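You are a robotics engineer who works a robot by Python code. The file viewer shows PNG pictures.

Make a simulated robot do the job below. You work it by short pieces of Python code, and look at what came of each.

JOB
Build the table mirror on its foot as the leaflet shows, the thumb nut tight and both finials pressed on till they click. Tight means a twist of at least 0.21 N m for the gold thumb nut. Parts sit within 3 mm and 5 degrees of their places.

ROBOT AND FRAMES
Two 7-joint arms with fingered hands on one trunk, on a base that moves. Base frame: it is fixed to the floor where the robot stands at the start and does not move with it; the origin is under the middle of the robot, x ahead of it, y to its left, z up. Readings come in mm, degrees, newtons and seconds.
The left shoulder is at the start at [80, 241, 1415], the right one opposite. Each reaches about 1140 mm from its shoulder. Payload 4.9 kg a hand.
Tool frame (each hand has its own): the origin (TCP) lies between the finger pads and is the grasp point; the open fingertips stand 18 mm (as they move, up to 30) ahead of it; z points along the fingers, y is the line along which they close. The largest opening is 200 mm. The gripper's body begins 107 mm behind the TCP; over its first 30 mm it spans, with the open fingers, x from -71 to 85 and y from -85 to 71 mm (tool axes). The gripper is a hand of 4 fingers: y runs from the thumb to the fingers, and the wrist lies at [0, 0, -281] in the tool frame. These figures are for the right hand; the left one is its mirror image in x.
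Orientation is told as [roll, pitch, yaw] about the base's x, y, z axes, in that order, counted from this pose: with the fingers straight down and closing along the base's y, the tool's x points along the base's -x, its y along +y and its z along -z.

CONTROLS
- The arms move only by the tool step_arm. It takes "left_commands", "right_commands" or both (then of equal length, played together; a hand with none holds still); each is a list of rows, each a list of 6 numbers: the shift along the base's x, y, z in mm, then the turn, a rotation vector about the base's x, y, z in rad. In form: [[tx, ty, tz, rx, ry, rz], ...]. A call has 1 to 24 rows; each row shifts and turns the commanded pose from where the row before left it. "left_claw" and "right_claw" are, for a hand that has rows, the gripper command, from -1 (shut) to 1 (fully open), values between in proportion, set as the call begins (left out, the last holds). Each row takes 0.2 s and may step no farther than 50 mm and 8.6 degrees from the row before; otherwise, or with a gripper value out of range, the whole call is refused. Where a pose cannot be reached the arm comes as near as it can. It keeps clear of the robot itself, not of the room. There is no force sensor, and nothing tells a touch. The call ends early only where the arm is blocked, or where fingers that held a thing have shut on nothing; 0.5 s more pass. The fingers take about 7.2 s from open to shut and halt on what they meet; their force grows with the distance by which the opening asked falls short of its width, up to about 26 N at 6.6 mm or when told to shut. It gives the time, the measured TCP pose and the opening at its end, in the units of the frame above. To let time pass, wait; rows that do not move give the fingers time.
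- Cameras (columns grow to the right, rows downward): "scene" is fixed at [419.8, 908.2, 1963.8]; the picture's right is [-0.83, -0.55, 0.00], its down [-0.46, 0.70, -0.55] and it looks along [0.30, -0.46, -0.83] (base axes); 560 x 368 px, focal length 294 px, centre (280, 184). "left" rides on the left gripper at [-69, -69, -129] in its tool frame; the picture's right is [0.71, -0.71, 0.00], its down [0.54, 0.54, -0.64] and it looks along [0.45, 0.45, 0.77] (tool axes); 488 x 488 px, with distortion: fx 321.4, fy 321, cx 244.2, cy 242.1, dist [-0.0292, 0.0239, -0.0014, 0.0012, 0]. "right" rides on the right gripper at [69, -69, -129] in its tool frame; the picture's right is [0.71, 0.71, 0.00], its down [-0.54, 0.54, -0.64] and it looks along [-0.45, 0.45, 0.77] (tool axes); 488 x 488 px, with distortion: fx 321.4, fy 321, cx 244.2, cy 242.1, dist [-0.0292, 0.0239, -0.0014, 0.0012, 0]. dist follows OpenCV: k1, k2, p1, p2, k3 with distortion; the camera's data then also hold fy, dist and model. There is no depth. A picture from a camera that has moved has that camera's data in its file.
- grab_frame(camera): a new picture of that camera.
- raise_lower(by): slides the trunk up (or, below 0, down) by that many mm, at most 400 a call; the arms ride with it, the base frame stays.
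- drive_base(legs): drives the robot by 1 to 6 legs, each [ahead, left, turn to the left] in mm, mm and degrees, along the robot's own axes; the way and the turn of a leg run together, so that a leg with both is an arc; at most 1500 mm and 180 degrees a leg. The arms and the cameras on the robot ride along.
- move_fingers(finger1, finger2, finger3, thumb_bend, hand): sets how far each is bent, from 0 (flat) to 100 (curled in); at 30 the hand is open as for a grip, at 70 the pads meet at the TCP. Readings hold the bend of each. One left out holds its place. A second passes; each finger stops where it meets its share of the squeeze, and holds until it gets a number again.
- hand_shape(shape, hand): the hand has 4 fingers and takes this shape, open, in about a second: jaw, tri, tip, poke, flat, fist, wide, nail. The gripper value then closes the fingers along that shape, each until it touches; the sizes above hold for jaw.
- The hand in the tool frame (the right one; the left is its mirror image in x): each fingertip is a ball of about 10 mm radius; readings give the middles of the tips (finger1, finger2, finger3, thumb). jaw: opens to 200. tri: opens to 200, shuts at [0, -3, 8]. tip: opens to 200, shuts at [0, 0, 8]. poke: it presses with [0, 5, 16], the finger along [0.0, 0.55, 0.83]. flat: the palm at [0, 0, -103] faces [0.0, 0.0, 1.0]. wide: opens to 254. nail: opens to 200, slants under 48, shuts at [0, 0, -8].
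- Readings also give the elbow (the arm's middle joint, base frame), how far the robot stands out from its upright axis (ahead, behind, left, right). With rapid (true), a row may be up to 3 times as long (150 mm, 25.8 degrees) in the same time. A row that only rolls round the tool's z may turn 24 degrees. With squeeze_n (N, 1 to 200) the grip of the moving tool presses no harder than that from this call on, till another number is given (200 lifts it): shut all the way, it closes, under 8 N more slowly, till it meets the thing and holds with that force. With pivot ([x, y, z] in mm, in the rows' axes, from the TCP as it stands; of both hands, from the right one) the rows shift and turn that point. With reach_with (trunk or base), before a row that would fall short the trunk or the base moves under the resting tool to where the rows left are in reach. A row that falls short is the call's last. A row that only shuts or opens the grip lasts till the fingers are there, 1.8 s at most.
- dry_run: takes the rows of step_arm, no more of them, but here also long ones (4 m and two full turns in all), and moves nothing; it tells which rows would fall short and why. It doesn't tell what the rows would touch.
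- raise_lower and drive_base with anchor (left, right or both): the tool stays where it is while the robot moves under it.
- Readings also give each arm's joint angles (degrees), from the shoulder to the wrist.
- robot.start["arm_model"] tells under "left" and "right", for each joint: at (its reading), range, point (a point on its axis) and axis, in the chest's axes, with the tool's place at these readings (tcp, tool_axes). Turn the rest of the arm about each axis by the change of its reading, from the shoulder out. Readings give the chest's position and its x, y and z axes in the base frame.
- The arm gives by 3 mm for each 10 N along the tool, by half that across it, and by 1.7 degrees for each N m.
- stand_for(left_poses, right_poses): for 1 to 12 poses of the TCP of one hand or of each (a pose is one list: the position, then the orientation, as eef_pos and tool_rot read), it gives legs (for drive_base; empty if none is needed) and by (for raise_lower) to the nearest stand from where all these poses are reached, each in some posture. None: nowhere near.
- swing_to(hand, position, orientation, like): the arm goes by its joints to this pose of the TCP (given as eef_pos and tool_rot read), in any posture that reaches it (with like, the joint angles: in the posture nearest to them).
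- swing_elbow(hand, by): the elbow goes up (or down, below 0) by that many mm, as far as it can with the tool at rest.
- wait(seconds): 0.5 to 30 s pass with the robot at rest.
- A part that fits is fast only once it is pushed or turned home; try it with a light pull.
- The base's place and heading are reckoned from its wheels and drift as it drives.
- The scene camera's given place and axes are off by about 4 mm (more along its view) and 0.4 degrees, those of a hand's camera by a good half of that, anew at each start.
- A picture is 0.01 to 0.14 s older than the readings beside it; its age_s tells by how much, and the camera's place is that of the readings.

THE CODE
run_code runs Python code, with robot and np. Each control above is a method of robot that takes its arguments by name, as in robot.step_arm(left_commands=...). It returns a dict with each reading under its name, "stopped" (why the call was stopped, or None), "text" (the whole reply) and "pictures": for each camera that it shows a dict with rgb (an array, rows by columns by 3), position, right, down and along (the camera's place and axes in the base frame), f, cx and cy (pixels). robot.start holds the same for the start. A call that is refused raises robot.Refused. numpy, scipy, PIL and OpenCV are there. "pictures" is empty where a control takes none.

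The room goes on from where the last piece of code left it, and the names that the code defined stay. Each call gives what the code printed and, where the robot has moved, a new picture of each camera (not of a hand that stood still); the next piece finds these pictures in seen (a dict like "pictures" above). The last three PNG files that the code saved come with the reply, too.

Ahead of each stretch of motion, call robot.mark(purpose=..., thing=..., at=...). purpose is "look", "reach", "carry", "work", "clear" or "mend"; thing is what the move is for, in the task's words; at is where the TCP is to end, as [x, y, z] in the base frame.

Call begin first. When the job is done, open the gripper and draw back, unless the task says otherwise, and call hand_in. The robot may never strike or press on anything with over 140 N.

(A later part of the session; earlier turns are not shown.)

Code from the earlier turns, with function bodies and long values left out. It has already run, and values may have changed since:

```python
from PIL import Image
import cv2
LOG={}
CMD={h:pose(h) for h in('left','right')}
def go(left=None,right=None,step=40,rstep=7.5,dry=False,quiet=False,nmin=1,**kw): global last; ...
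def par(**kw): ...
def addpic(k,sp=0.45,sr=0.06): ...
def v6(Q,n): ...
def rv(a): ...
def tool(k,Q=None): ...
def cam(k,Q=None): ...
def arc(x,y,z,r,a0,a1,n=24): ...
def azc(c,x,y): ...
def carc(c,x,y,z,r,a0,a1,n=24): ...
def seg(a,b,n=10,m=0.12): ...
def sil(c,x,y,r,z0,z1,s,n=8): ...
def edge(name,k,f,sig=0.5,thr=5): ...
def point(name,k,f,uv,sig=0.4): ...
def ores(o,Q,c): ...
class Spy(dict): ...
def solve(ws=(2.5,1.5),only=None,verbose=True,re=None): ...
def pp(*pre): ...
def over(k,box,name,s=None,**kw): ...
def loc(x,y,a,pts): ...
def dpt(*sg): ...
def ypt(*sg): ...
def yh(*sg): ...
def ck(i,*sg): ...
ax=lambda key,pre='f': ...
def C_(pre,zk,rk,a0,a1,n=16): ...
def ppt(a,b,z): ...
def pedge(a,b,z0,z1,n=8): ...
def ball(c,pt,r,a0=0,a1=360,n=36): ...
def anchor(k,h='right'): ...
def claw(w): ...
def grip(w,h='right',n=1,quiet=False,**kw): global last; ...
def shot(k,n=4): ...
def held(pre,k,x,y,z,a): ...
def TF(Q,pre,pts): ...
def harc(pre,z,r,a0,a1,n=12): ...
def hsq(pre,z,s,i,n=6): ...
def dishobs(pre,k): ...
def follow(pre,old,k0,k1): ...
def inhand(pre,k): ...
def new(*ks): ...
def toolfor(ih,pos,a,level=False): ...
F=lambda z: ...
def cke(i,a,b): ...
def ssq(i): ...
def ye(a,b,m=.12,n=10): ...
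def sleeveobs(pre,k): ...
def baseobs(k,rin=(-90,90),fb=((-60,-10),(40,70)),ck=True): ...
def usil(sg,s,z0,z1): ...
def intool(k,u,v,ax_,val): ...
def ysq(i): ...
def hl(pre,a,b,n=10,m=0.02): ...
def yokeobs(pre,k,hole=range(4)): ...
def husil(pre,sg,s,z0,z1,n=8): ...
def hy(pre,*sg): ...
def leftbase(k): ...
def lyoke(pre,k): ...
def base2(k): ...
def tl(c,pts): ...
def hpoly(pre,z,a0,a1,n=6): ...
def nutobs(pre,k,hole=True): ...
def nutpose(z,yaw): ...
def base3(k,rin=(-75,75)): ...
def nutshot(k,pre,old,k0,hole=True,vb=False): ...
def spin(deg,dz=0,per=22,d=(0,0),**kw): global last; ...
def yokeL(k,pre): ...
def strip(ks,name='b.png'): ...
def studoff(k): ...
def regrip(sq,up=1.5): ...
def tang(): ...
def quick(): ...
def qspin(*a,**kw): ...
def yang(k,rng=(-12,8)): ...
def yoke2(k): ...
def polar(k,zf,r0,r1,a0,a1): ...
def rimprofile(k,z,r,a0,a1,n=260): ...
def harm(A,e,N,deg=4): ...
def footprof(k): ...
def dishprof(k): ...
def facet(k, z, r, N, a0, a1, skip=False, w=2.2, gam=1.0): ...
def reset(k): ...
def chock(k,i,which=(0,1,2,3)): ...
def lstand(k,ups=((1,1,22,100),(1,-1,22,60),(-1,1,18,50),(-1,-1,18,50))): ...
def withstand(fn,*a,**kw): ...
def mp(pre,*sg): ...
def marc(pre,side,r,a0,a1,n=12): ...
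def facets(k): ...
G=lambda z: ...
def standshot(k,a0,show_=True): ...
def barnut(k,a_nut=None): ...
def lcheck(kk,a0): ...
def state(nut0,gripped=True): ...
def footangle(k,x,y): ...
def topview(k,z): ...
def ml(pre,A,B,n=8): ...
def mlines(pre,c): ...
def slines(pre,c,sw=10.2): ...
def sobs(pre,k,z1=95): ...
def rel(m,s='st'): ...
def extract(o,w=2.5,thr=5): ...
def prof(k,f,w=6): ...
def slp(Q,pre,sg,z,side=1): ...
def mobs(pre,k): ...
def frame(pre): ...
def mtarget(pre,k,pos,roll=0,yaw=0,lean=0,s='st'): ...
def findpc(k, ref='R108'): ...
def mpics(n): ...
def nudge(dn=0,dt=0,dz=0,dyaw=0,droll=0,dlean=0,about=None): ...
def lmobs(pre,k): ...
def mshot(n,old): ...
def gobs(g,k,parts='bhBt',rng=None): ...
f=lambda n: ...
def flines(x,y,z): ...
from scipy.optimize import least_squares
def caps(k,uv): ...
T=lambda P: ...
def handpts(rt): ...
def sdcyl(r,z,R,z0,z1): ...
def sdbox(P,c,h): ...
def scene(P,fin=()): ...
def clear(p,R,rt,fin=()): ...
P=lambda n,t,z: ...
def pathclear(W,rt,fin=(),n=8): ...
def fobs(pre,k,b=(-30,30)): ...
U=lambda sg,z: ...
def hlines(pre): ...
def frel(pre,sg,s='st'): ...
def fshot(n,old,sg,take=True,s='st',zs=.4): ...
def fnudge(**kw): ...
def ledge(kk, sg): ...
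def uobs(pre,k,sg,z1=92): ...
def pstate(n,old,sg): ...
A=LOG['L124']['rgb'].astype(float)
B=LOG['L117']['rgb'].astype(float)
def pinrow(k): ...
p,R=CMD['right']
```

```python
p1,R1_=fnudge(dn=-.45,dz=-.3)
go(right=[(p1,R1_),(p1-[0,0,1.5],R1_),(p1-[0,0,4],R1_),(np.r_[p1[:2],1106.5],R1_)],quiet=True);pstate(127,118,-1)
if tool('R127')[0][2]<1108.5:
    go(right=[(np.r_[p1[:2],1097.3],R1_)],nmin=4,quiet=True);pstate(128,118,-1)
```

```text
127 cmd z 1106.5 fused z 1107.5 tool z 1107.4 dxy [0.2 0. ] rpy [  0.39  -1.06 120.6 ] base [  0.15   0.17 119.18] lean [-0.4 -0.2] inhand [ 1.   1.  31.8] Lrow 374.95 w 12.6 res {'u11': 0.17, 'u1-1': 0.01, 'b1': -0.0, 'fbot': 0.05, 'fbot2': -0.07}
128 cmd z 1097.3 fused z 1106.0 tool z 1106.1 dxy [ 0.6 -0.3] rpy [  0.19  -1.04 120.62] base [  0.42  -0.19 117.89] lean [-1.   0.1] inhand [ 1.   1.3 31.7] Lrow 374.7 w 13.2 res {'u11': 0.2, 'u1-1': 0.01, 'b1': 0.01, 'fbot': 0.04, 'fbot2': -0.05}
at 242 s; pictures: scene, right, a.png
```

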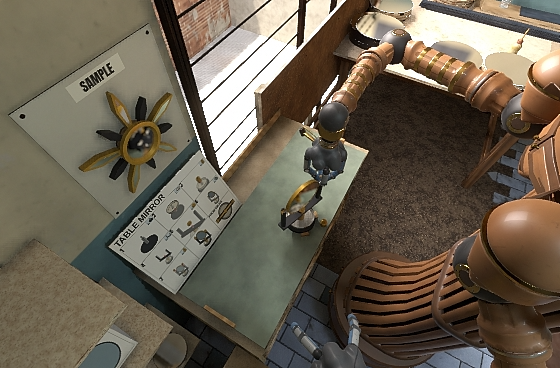

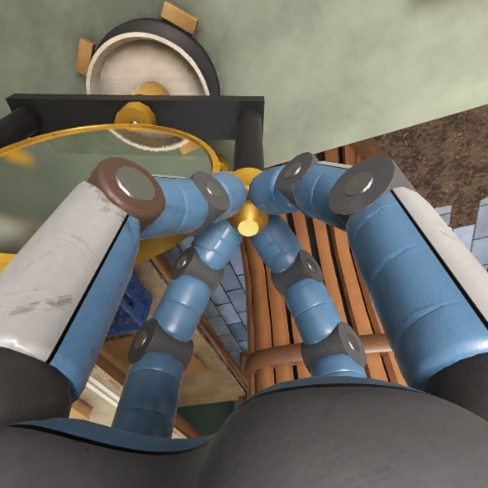

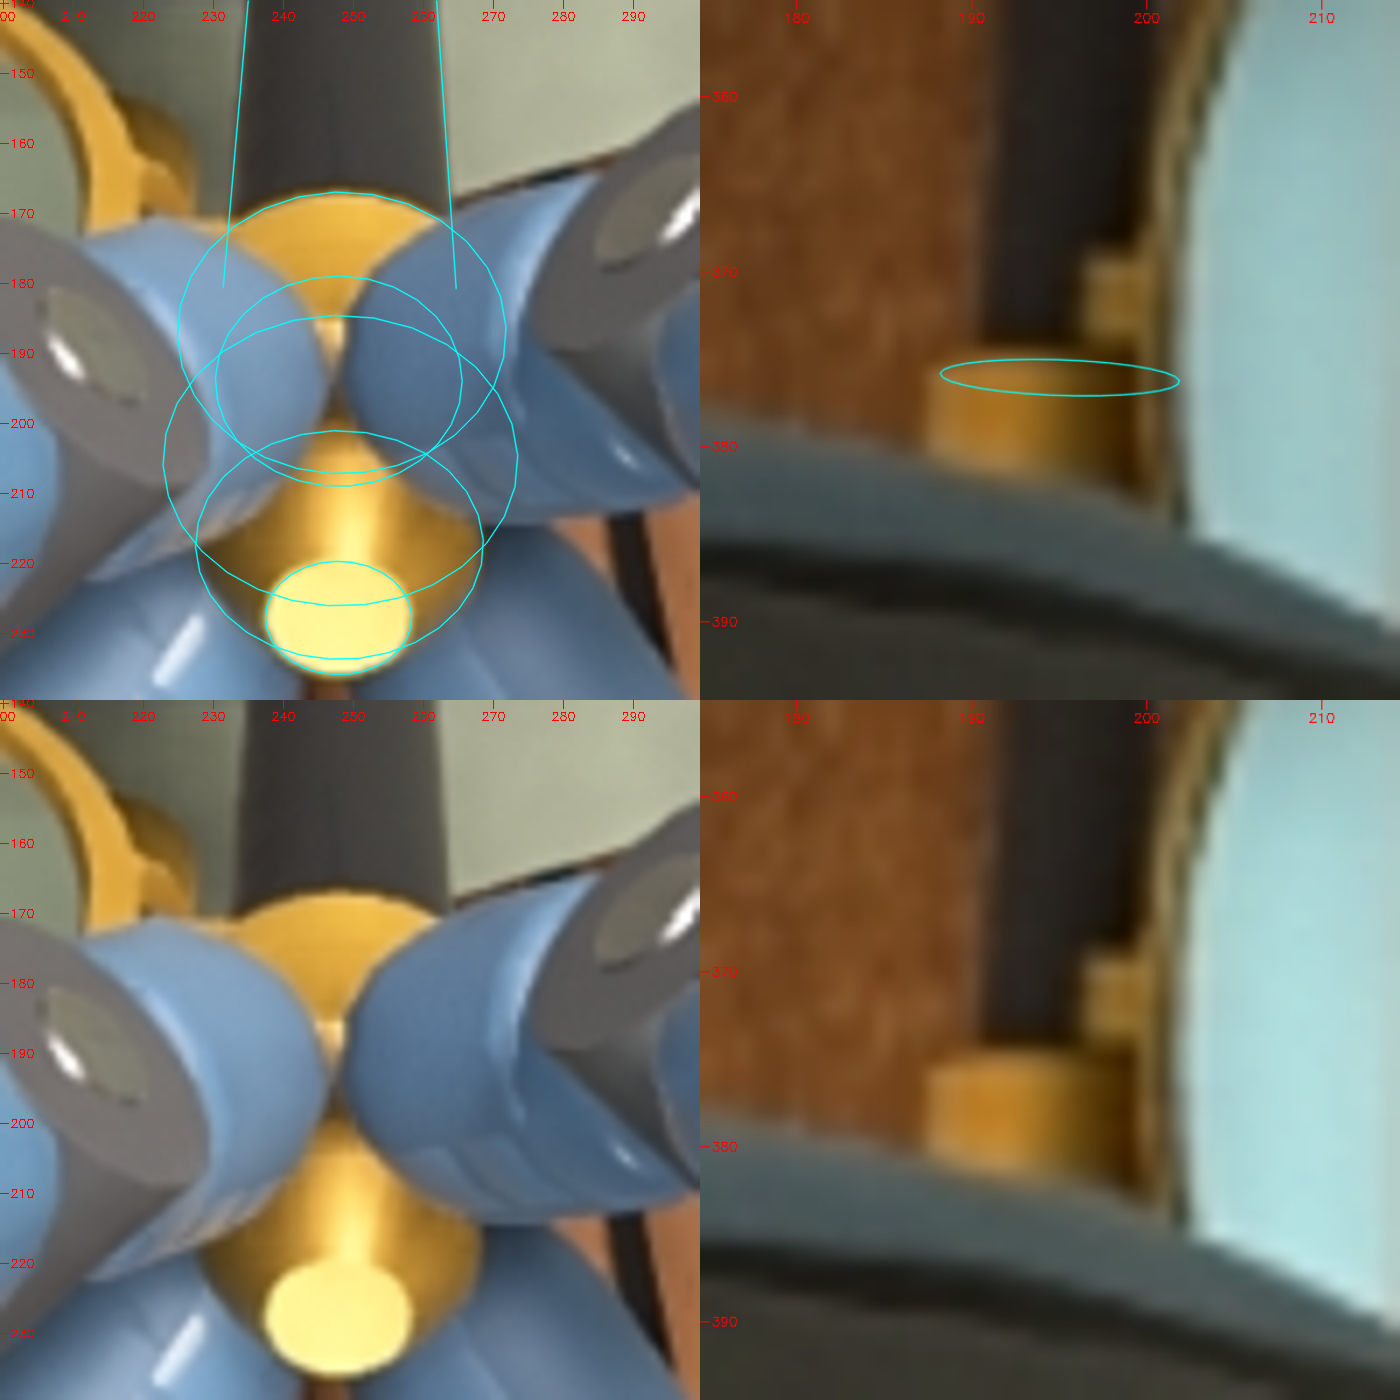

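```python
def shift(ka,kb,box):
    x0,y0,x1,y1=box;f=lambda k:cv2.GaussianBlur(LOG[k]['rgb'].astype(np.float32),(0,0),.8)
    A,B=f(ka),f(kb);X,Yy=np.meshgrid(np.arange(x0,x1,dtype=np.float32),np.arange(y0,y1,dtype=np.float32));a=A[y0:y1,x0:x1]
    from scipy.ndimage import map_coordinates as mc
    r=lambda p:(np.stack([mc(B[...,i],[Yy+p[1],X+p[0]],order=3) for i in range(3)],-1)*p[2]-a).ravel()
    return least_squares(r,[0.1,0.1,1],diff_step=None,x_scale=1,jac=lambda p:np.stack([(r(p+d)-r(p-d))/(2*.02) for d in np.eye(3)*.02],1)).x[:2].round(2)
for n in(119,120,121,123,124,127,128):
    print(n,{nm:shift('R122',f'R{n}',b).tolist() for nm,b in dict(chock=(158,0,202,36),barend=(245,88,272,110),rim=(196,138,218,156),base=(238,161,258,172),top=(234,215,262,240)).items()})
```

```text
119 {'chock': [2.17, 0.0], 'barend': [-0.06, -2.07], 'rim': [1.45, -2.43], 'base': [-0.1, -0.41], 'top': [0.16, -0.84]}
120 {'chock': [0.11, 0.0], 'barend': [-0.32, -0.39], 'rim': [-0.04, -0.34], 'base': [-0.2, -0.56], 'top': [-0.08, -0.65]}
121 {'chock': [-0.0, 0.0], 'barend': [0.03, -0.08], 'rim': [0.18, 0.03], 'base': [0.08, -0.17], 'top': [0.09, -0.21]}
123 {'chock': [0.14, 0.0], 'barend': [-0.48, -0.69], 'rim': [-0.19, -0.69], 'base': [-0.27, -1.01], 'top': [-0.2, -1.04]}
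124 {'chock': [1.39, 0.0], 'barend': [0.31, -0.9], 'rim': [0.31, -1.7], 'base': [-0.11, -0.22], 'top': [-0.21, -0.97]}
127 {'chock': [0.97, 0.0], 'barend': [-0.29, -1.01], 'rim': [-0.82, -1.61], 'base': [-0.37, -0.08], 'top': [0.06, -0.25]}
128 {'chock': [-0.45, 0.14], 'barend': [-0.29, 0.53], 'rim': [-0.93, 0.03], 'base': [-0.42, 0.4], 'top': [-0.04, 0.48]}
at 242 s; pictures: none, as the robot has not moved
```

```python
print([k for k in LOG if not k[1:].isdigit() or int(k[1:])<8])
ims=[Image.fromarray(LOG[k]['rgb']).resize((500,500),Image.LANCZOS) for k in ['R0','R1','R3','L2','L4','R4'] if k in LOG]
W=Image.new('RGB',(1500,1000))
for i,m in enumerate(ims): W.paste(m,(500*(i%3),500*(i//3)))
W.save('a.png')
import os;print(os.listdir('.'))
```

```text
['R1', 'L1', 'L2', 'L3', 'R3', 'R0', 'L0', 'L4', 'R4', 'R5', 'R6', 'R7', 'L7']
['now.json', '.link', '.new', 'a.png', '.mark', 'c.png', '.shown', 'printed.txt', 'pics', 'b.png']
at 242 s; pictures: a.png
```

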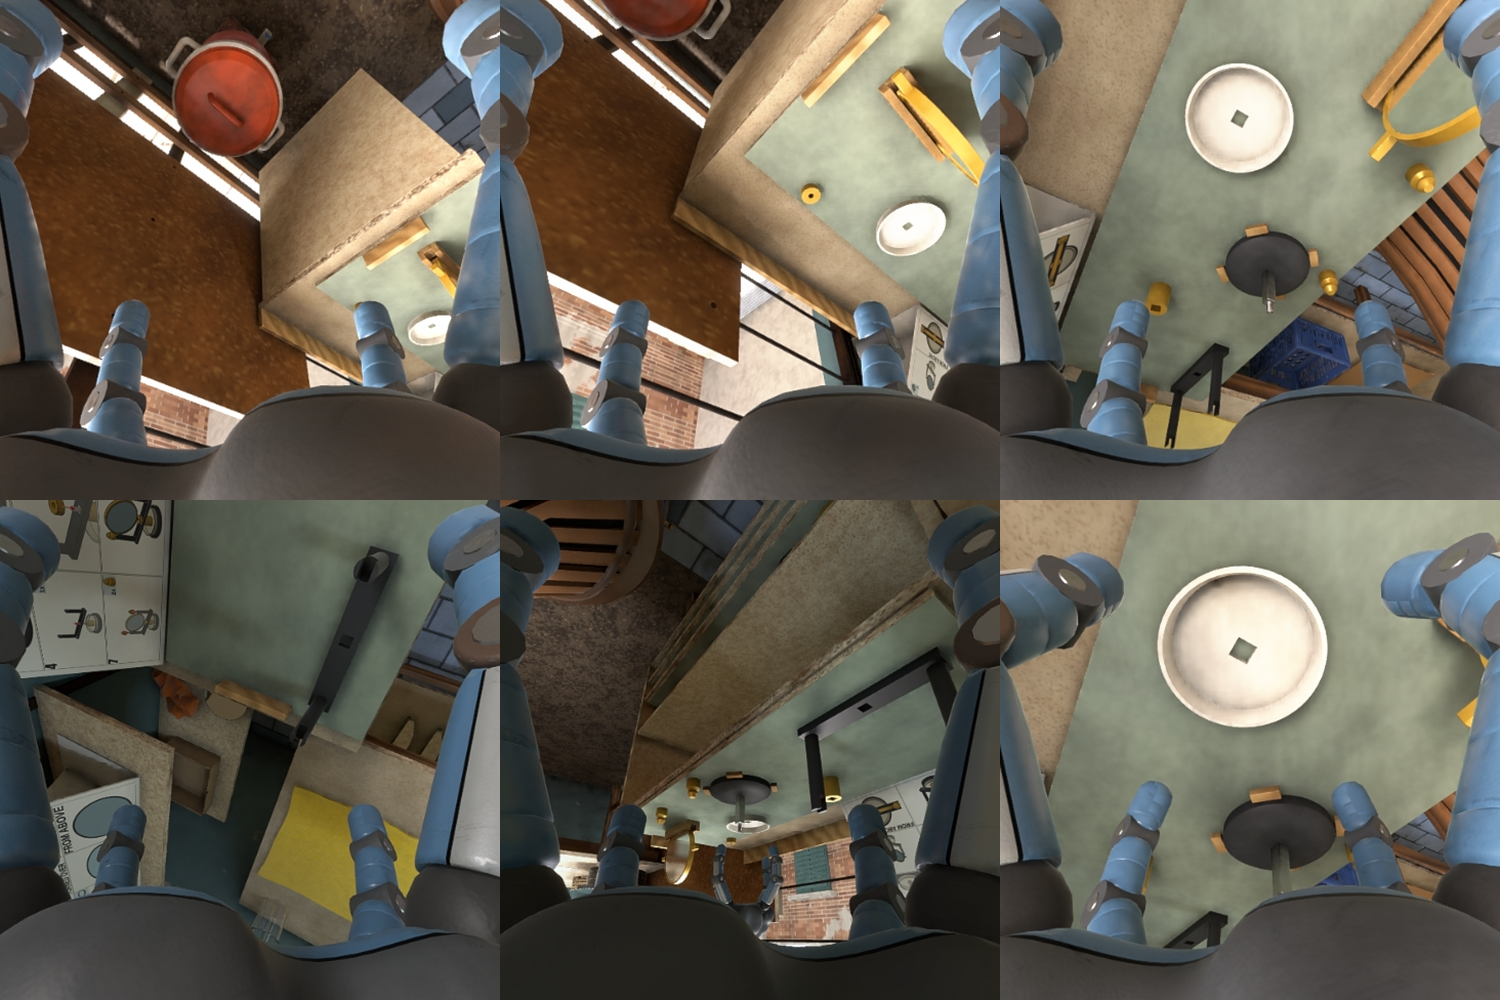

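```python
g=lambda a:(np.clip(a/255.*2,0,1)**.9*255).astype(np.uint8)
Image.fromarray(g(LOG['L2']['rgb'])).crop((90,0,175,170)).resize((85*9,170*9),Image.LANCZOS).rotate(-90,expand=True).save('a.png')
ims=[Image.fromarray(LOG[k]['rgb']).resize((500,500),Image.LANCZOS) for k in ['L0','L1','L3']]
W=Image.new('RGB',(1500,500))
for i,m in enumerate(ims): W.paste(m,(500*i,0))
W.save('b.png')
```

```text
at 242 s; pictures: a.png, b.png
```

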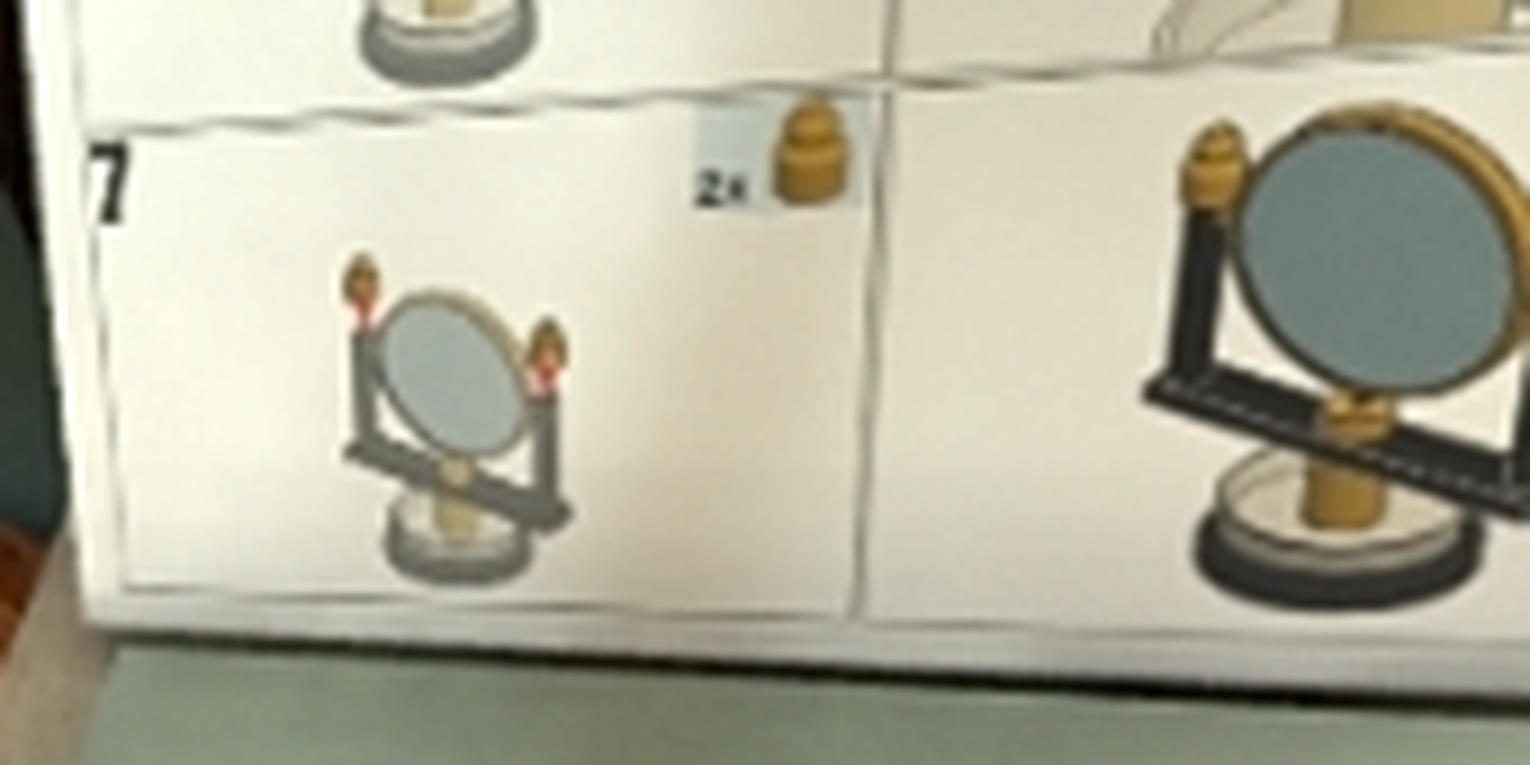

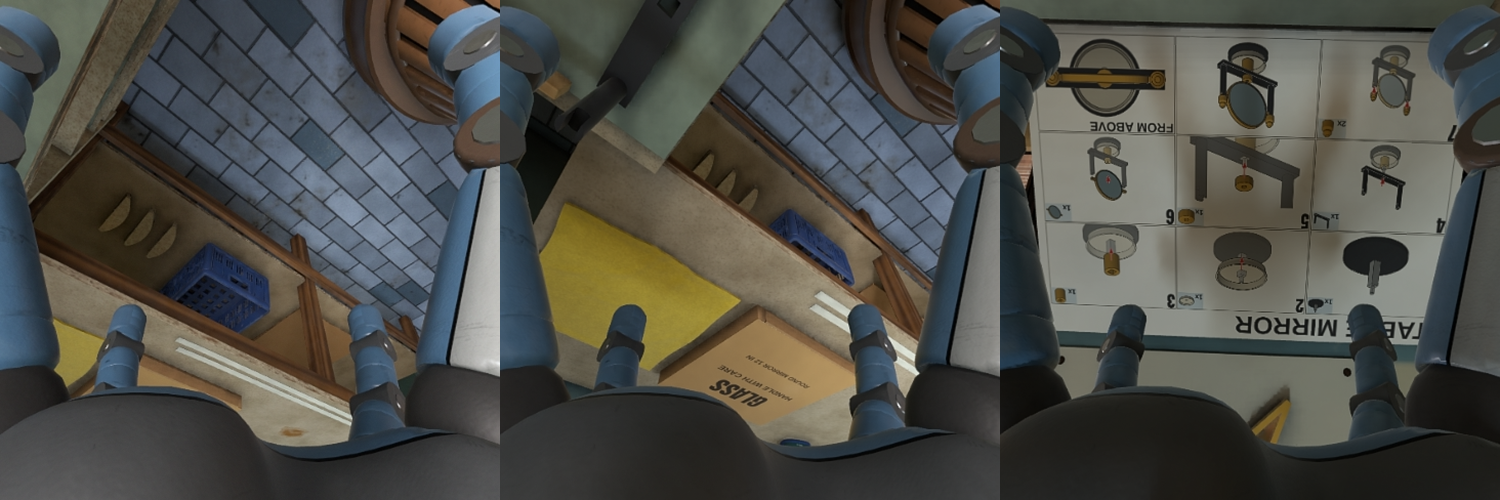

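```python
Image.fromarray(g(LOG['L3']['rgb'])).crop((195,35,290,135)).resize((95*11,100*11),Image.LANCZOS).rotate(180).save('a.png')
Image.fromarray(g(LOG['L3']['rgb'])).crop((25,25,460,310)).resize((435*3,285*3),Image.LANCZOS).rotate(180).save('b.png')
```

```text
at 242 s; pictures: a.png, b.png
```

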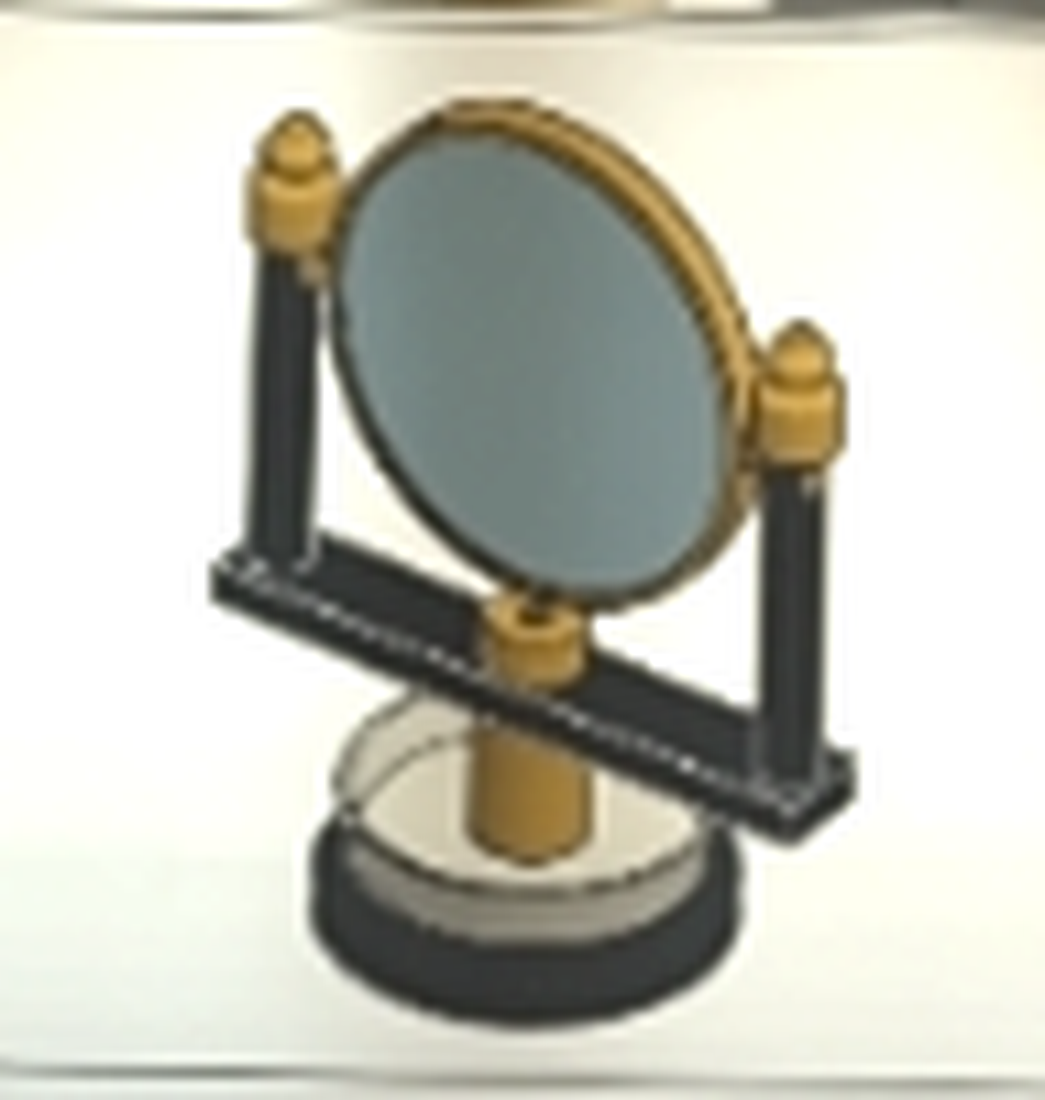

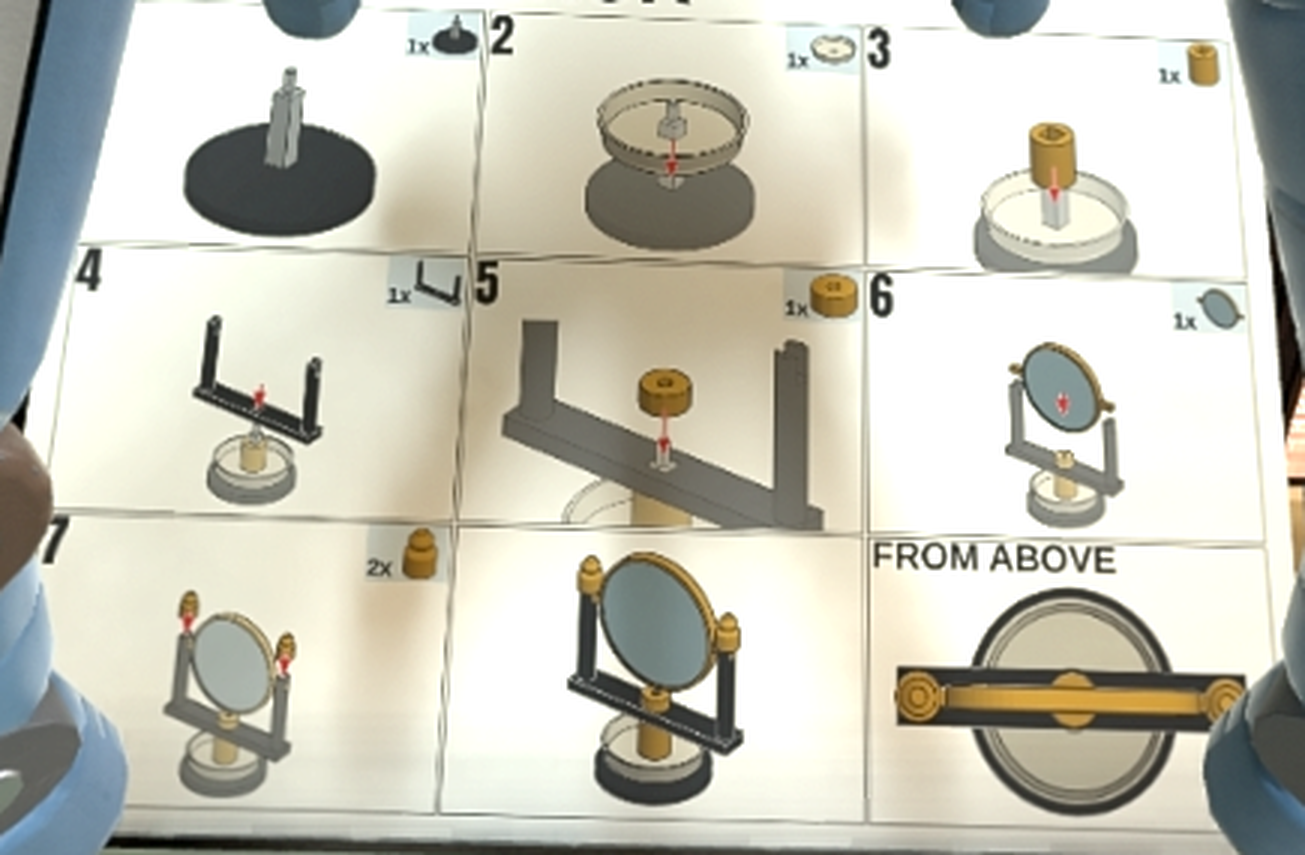

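```python
BX=dict(barend=(245,88,272,110),rim=(196,138,218,156),base=(238,161,258,172),top=(234,215,262,240),dish=(100,28,180,56),chock=(72,38,100,82))
p,R=CMD['right'];go(right=[(np.r_[p[:2],1093.5],R)],nmin=3,quiet=True);pstate(129,118,-1)
for n in(128,129): print(n,{nm:shift('R122',f'R{n}',b).tolist() for nm,b in BX.items()})
A=LOG['L129']['rgb'].astype(float);B=LOG['L127']['rgb'].astype(float)
Image.fromarray(np.clip(128+3*(A-B),0,255).astype(np.uint8)).crop((150,255,310,415)).resize((800,800),Image.BICUBIC).save('b.png')
```

```text
129 cmd z 1093.5 fused z 1105.8 tool z 1106.0 dxy [ 0.6 -0.2] rpy [  0.18  -1.05 120.62] base [  0.22  -0.15 117.63] lean [-1.1  0.1] inhand [ 0.9  1.5 31.9] Lrow 374.75 w 13.4 res {'u11': 0.16, 'u1-1': -0.02, 'b1': 0.01, 'fbot': 0.12, 'fbot2': -0.03}
128 {'barend': [-0.29, 0.53], 'rim': [-0.93, 0.03], 'base': [-0.42, 0.4], 'top': [-0.04, 0.48], 'dish': [-0.38, 0.21], 'chock': [-0.49, 0.38]}
129 {'barend': [-0.16, 0.54], 'rim': [-0.95, 0.06], 'base': [-0.27, 0.55], 'top': [-0.06, 0.65], 'dish': [-0.26, 0.24], 'chock': [-0.35, 0.39]}
at 243 s; pictures: scene, a.png, b.png
```

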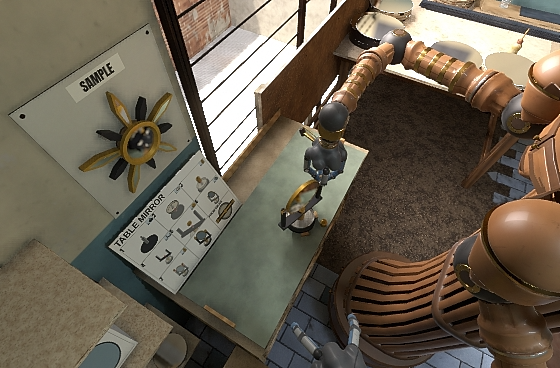

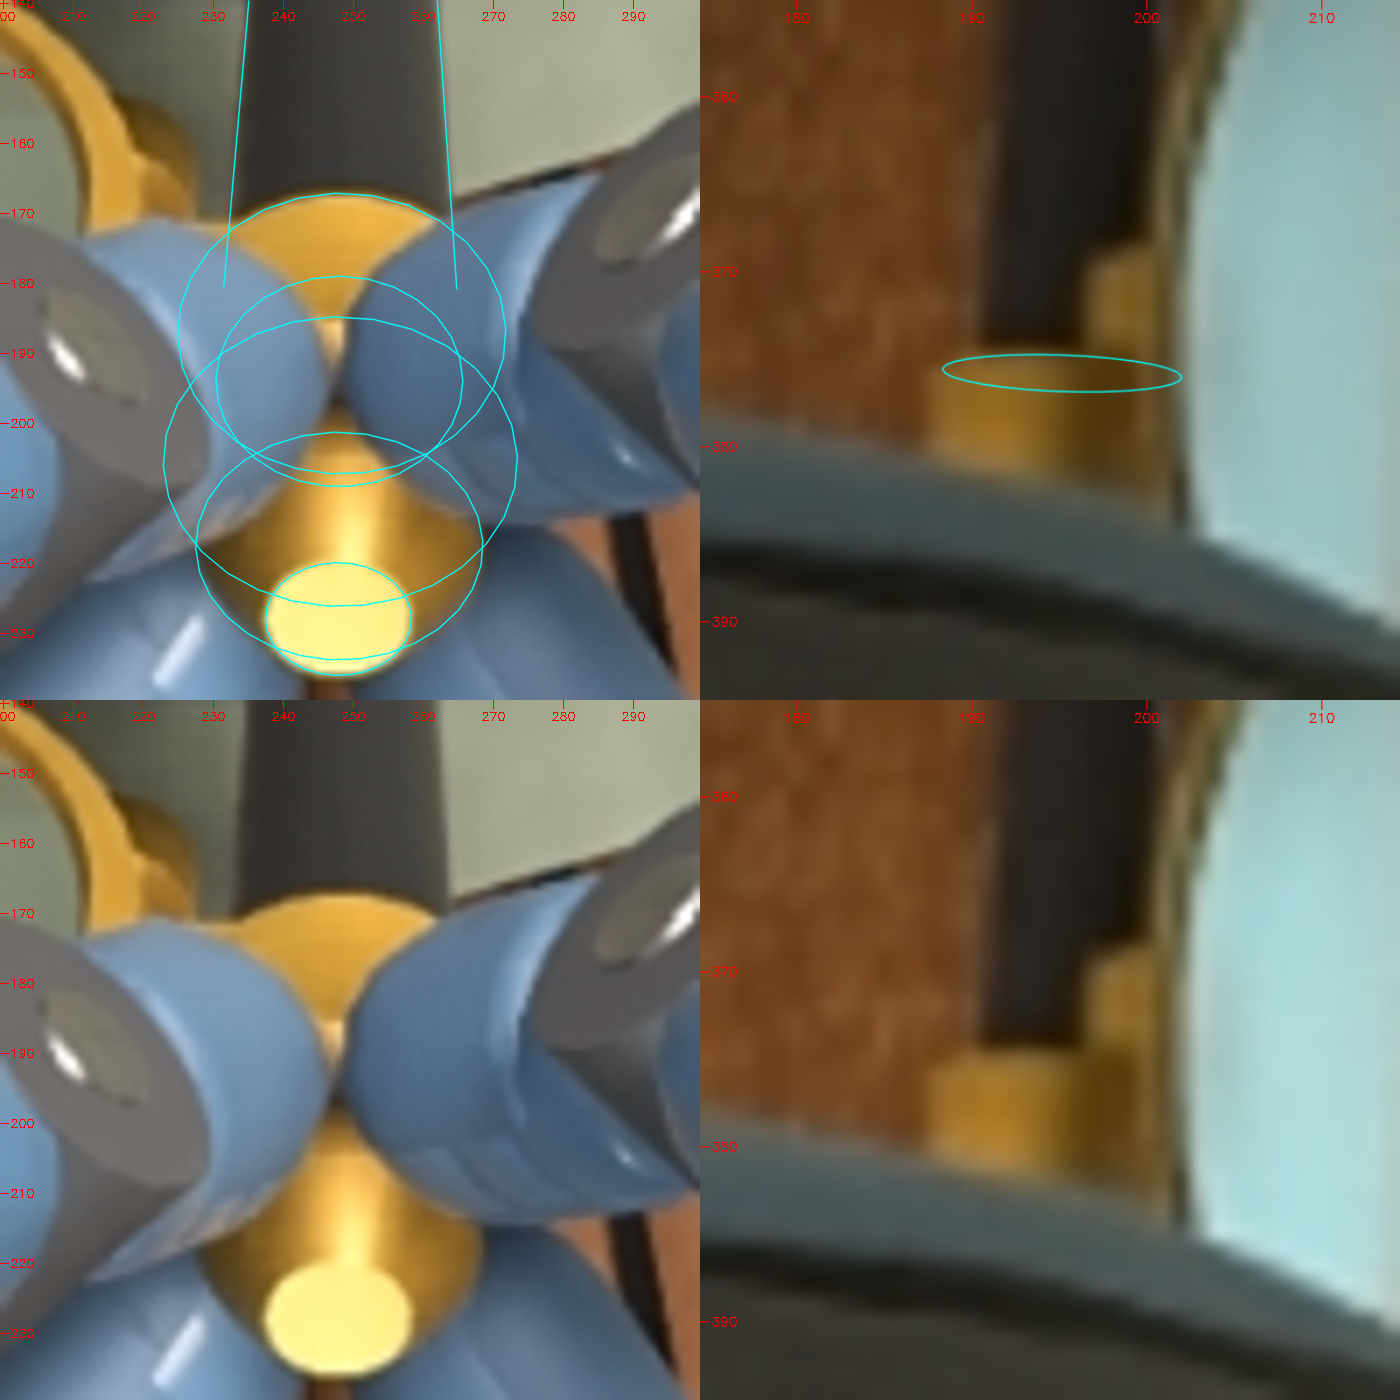

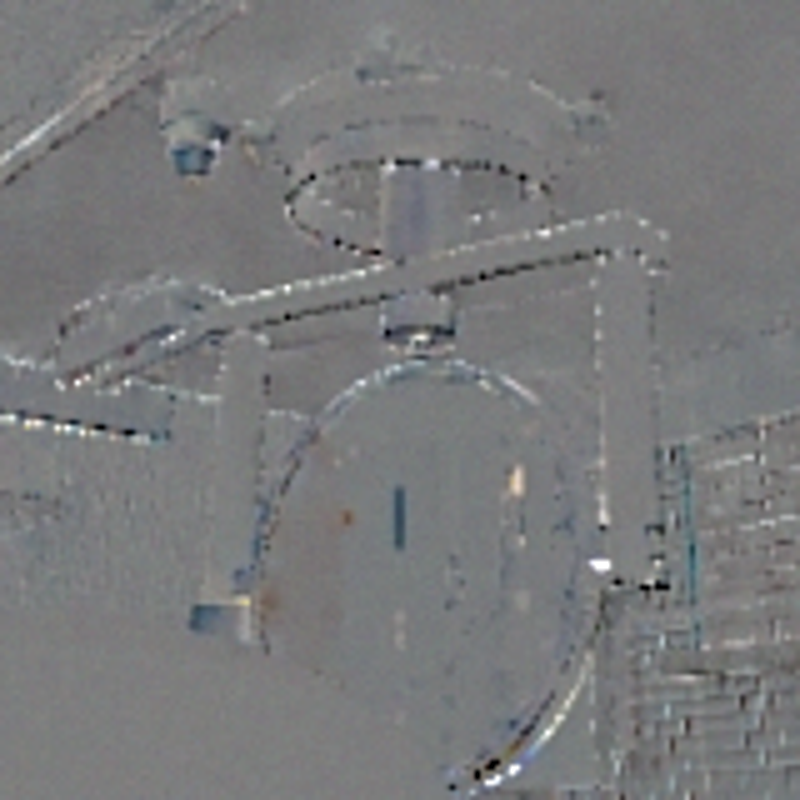

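```python
p,R=CMD['right'];go(right=[(np.r_[p[:2],1105.0],R),(np.r_[p[:2],1107.0],R),(np.r_[p[:2],1108.0],R),(np.r_[p[:2],1108.7],R)],step=4,quiet=True);pstate(130,118,-1)
for n in(127,130): print(n,{nm:shift('R129',f'R{n}',b).tolist() for nm,b in BX.items()})
for n in(125,126): print(n,{nm:shift('R129',f'R{n}',BX[nm]).tolist() for nm in('base','top')})
```

```text
130 cmd z 1108.7 fused z 1106.7 tool z 1106.8 dxy [ 0.6 -0.2] rpy [  0.3   -1.18 120.62] base [  0.39  -0.12 118.36] lean [-0.9  0.1] inhand [ 1.1  1.3 32. ] Lrow 374.6 w 13.0 res {'u11': 0.16, 'u1-1': 0.04, 'b1': -0.07, 'fbot': 0.09, 'fbot2': -0.03}
127 {'barend': [-0.14, -1.55], 'rim': [0.13, -1.68], 'base': [-0.15, -0.63], 'top': [0.13, -0.9], 'dish': [-0.23, -1.51], 'chock': [-0.26, -1.47]}
130 {'barend': [0.26, -0.84], 'rim': [0.07, -0.79], 'base': [0.15, -0.58], 'top': [0.01, -0.59], 'dish': [0.15, -1.05], 'chock': [0.18, -1.15]}
125 {'base': [0.0, -0.57], 'top': [0.1, -0.95]}
126 {'base': [-0.21, -0.57], 'top': [0.11, -0.93]}
at 244 s; pictures: scene, a.png
```

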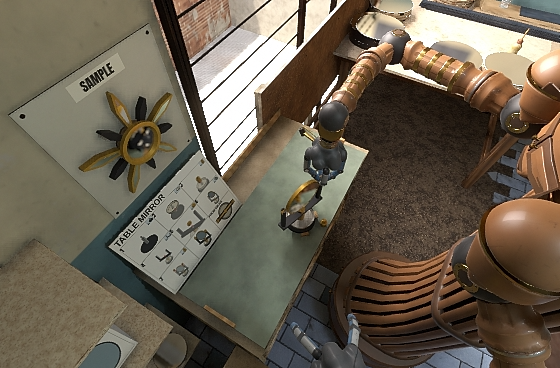

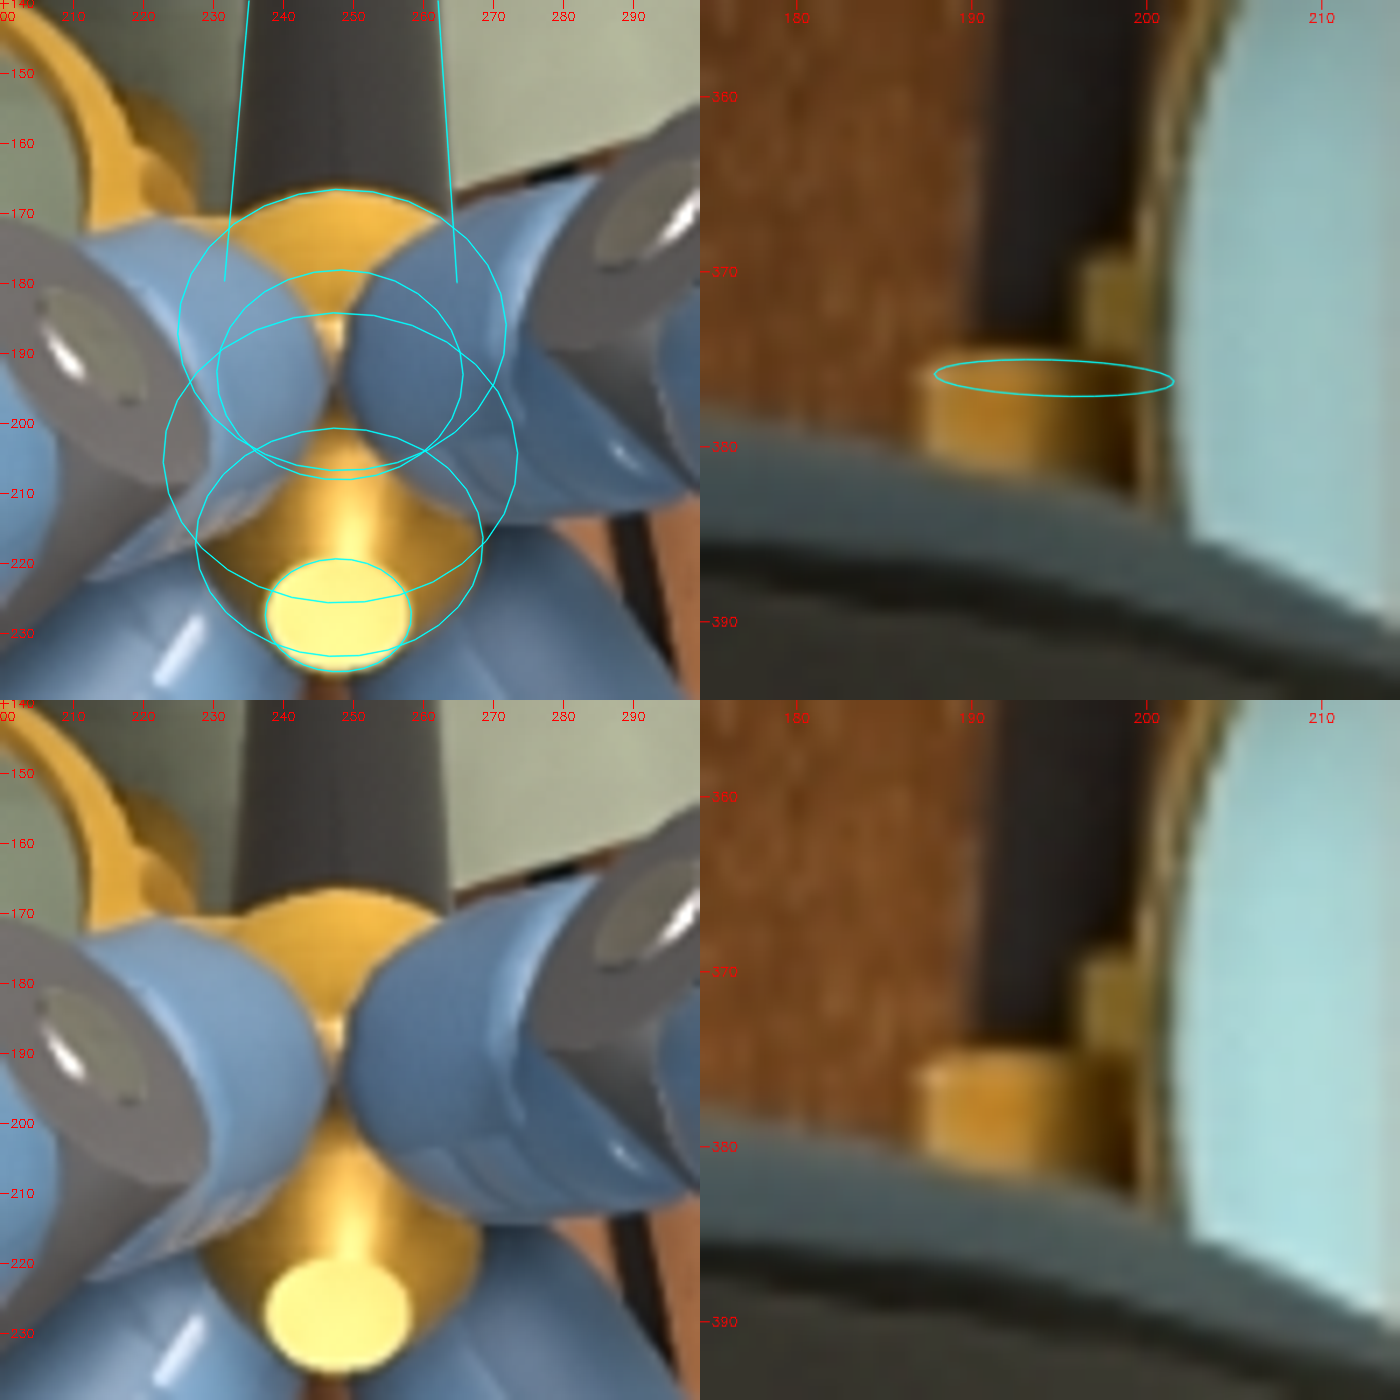

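```python
for n,z in((131,1109.2),(132,1109.8)):
    p,R=CMD['right'];go(right=[(np.r_[p[:2],z],R)],nmin=1,quiet=True);pstate(n,118,-1)
    s={nm:shift('R129',f'R{n}',b).tolist() for nm,b in BX.items()};print(n,s)
    if s['base'][1]-s['rim'][1]>.7: break
```

```text
131 cmd z 1109.2 fused z 1106.8 tool z 1106.9 dxy [ 0.5 -0.2] rpy [  0.29  -1.18 120.62] base [  0.51  -0.1  118.56] lean [-0.9  0.1] inhand [ 1.2  1.1 31.9] Lrow 374.6 w 13.0 res {'u11': 0.22, 'u1-1': 0.05, 'b1': -0.04, 'fbot': 0.12, 'fbot2': -0.07}
131 {'barend': [0.27, -0.87], 'rim': [0.03, -0.89], 'base': [0.04, -0.71], 'top': [-0.05, -0.72], 'dish': [0.18, -1.09], 'chock': [0.26, -1.18]}
132 cmd z 1109.8 fused z 1106.8 tool z 1106.9 dxy [ 0.6 -0.1] rpy [  0.31  -1.18 120.63] base [  0.46  -0.04 118.55] lean [-0.8  0. ] inhand [ 1.1  1.2 31.9] Lrow 374.6 w 13.0 res {'u11': 0.22, 'u1-1': 0.02, 'b1': -0.07, 'fbot': 0.12, 'fbot2': -0.07}
132 {'barend': [0.35, -0.83], 'rim': [0.17, -0.81], 'base': [0.18, -0.6], 'top': [0.08, -0.64], 'dish': [0.26, -1.05], 'chock': [0.36, -1.15]}
at 245 s; pictures: scene, a.png
```

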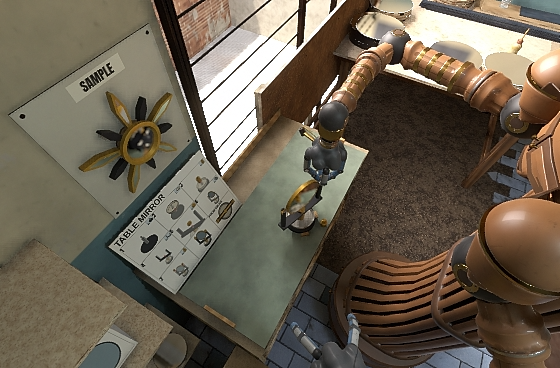

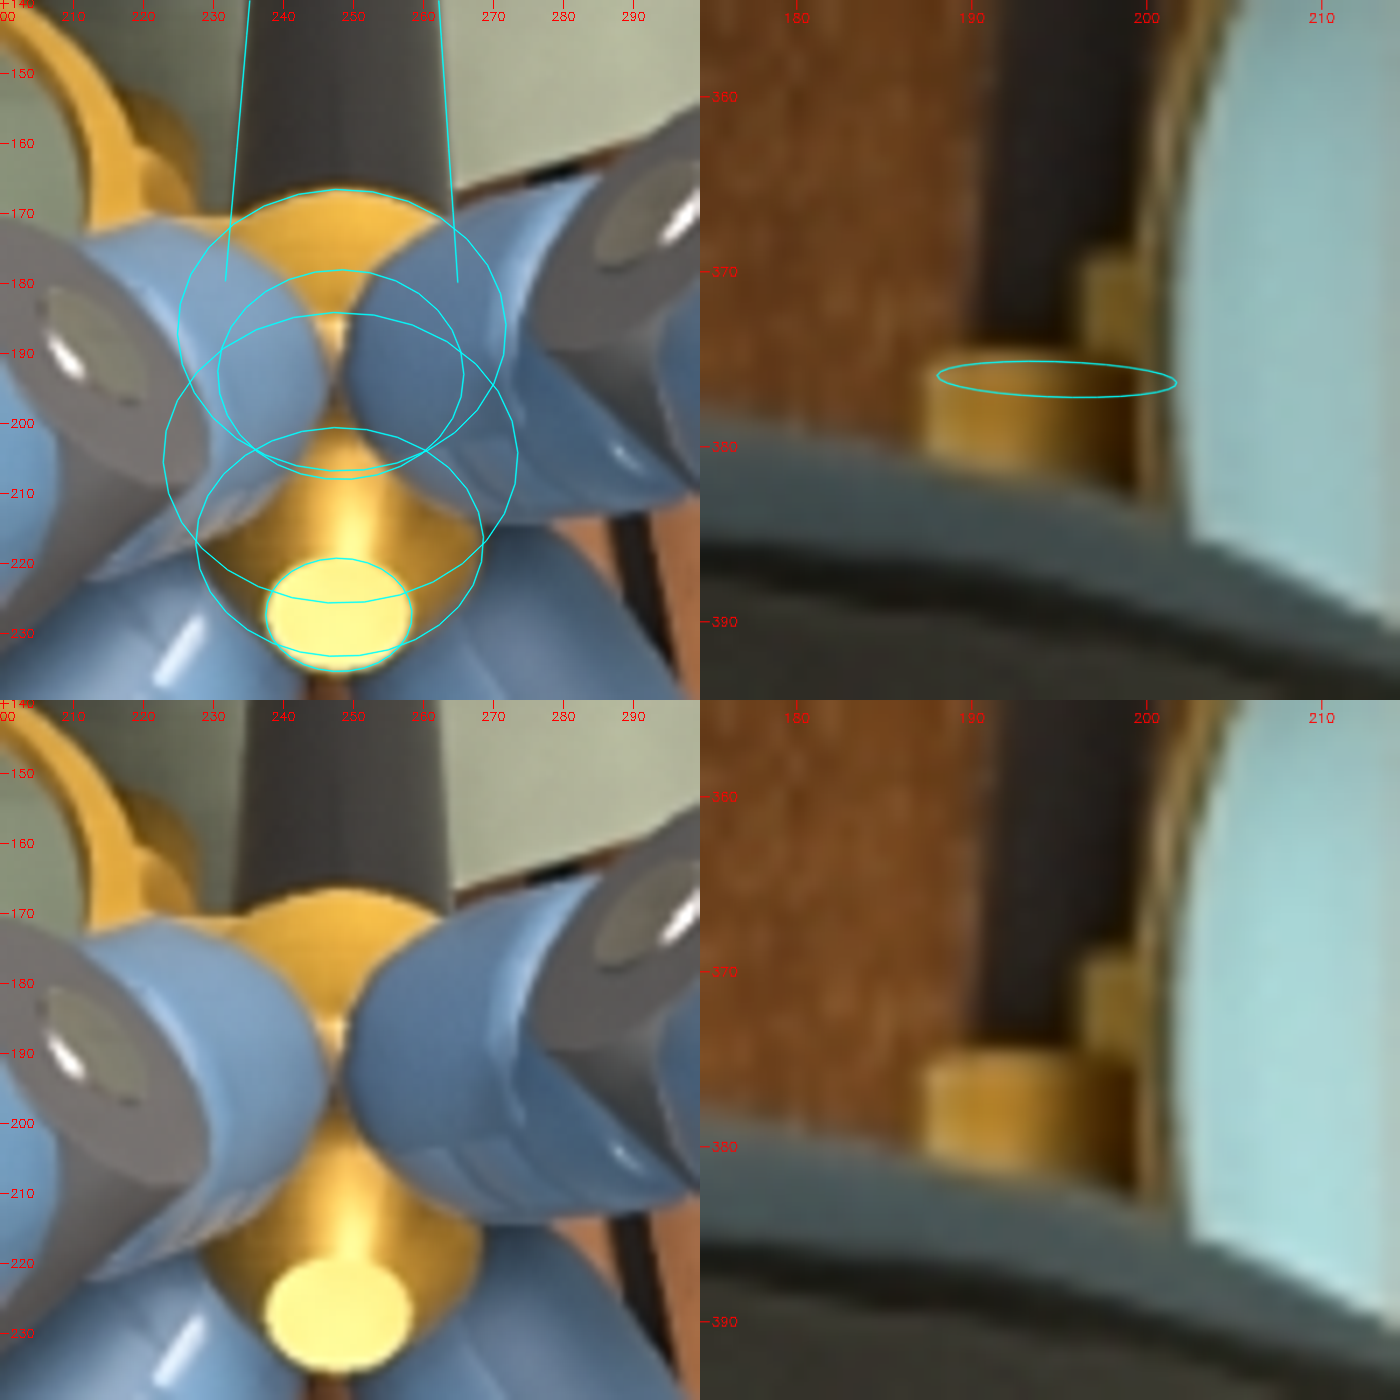

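```python
n=133;p,R=CMD['right'];go(right=[(np.r_[p[:2],1110.8],R)],nmin=2,quiet=True);pstate(n,118,-1)
s={nm:shift('R129',f'R{n}',b).tolist() for nm,b in BX.items()};print(n,s)
```

```text
133 cmd z 1110.8 fused z 1110.9 tool z 1110.9 dxy [0.1 0.2] rpy [  0.28  -1.34 120.65] base [ -0.39   0.27 122.55] lean [-0.4 -0.5] inhand [ 0.9  1.3 31.9] Lrow 377.35 w 13.1 res {'u11': 0.2, 'u1-1': 0.06, 'b1': -0.05, 'fbot': 0.11, 'fbot2': -0.02}
133 {'barend': [0.71, -3.11], 'rim': [1.52, -3.99], 'base': [-0.12, -0.35], 'top': [0.34, -0.62], 'dish': [2.11, -3.17], 'chock': [2.37, -3.19]}
at 246 s; pictures: scene, right, a.png
```

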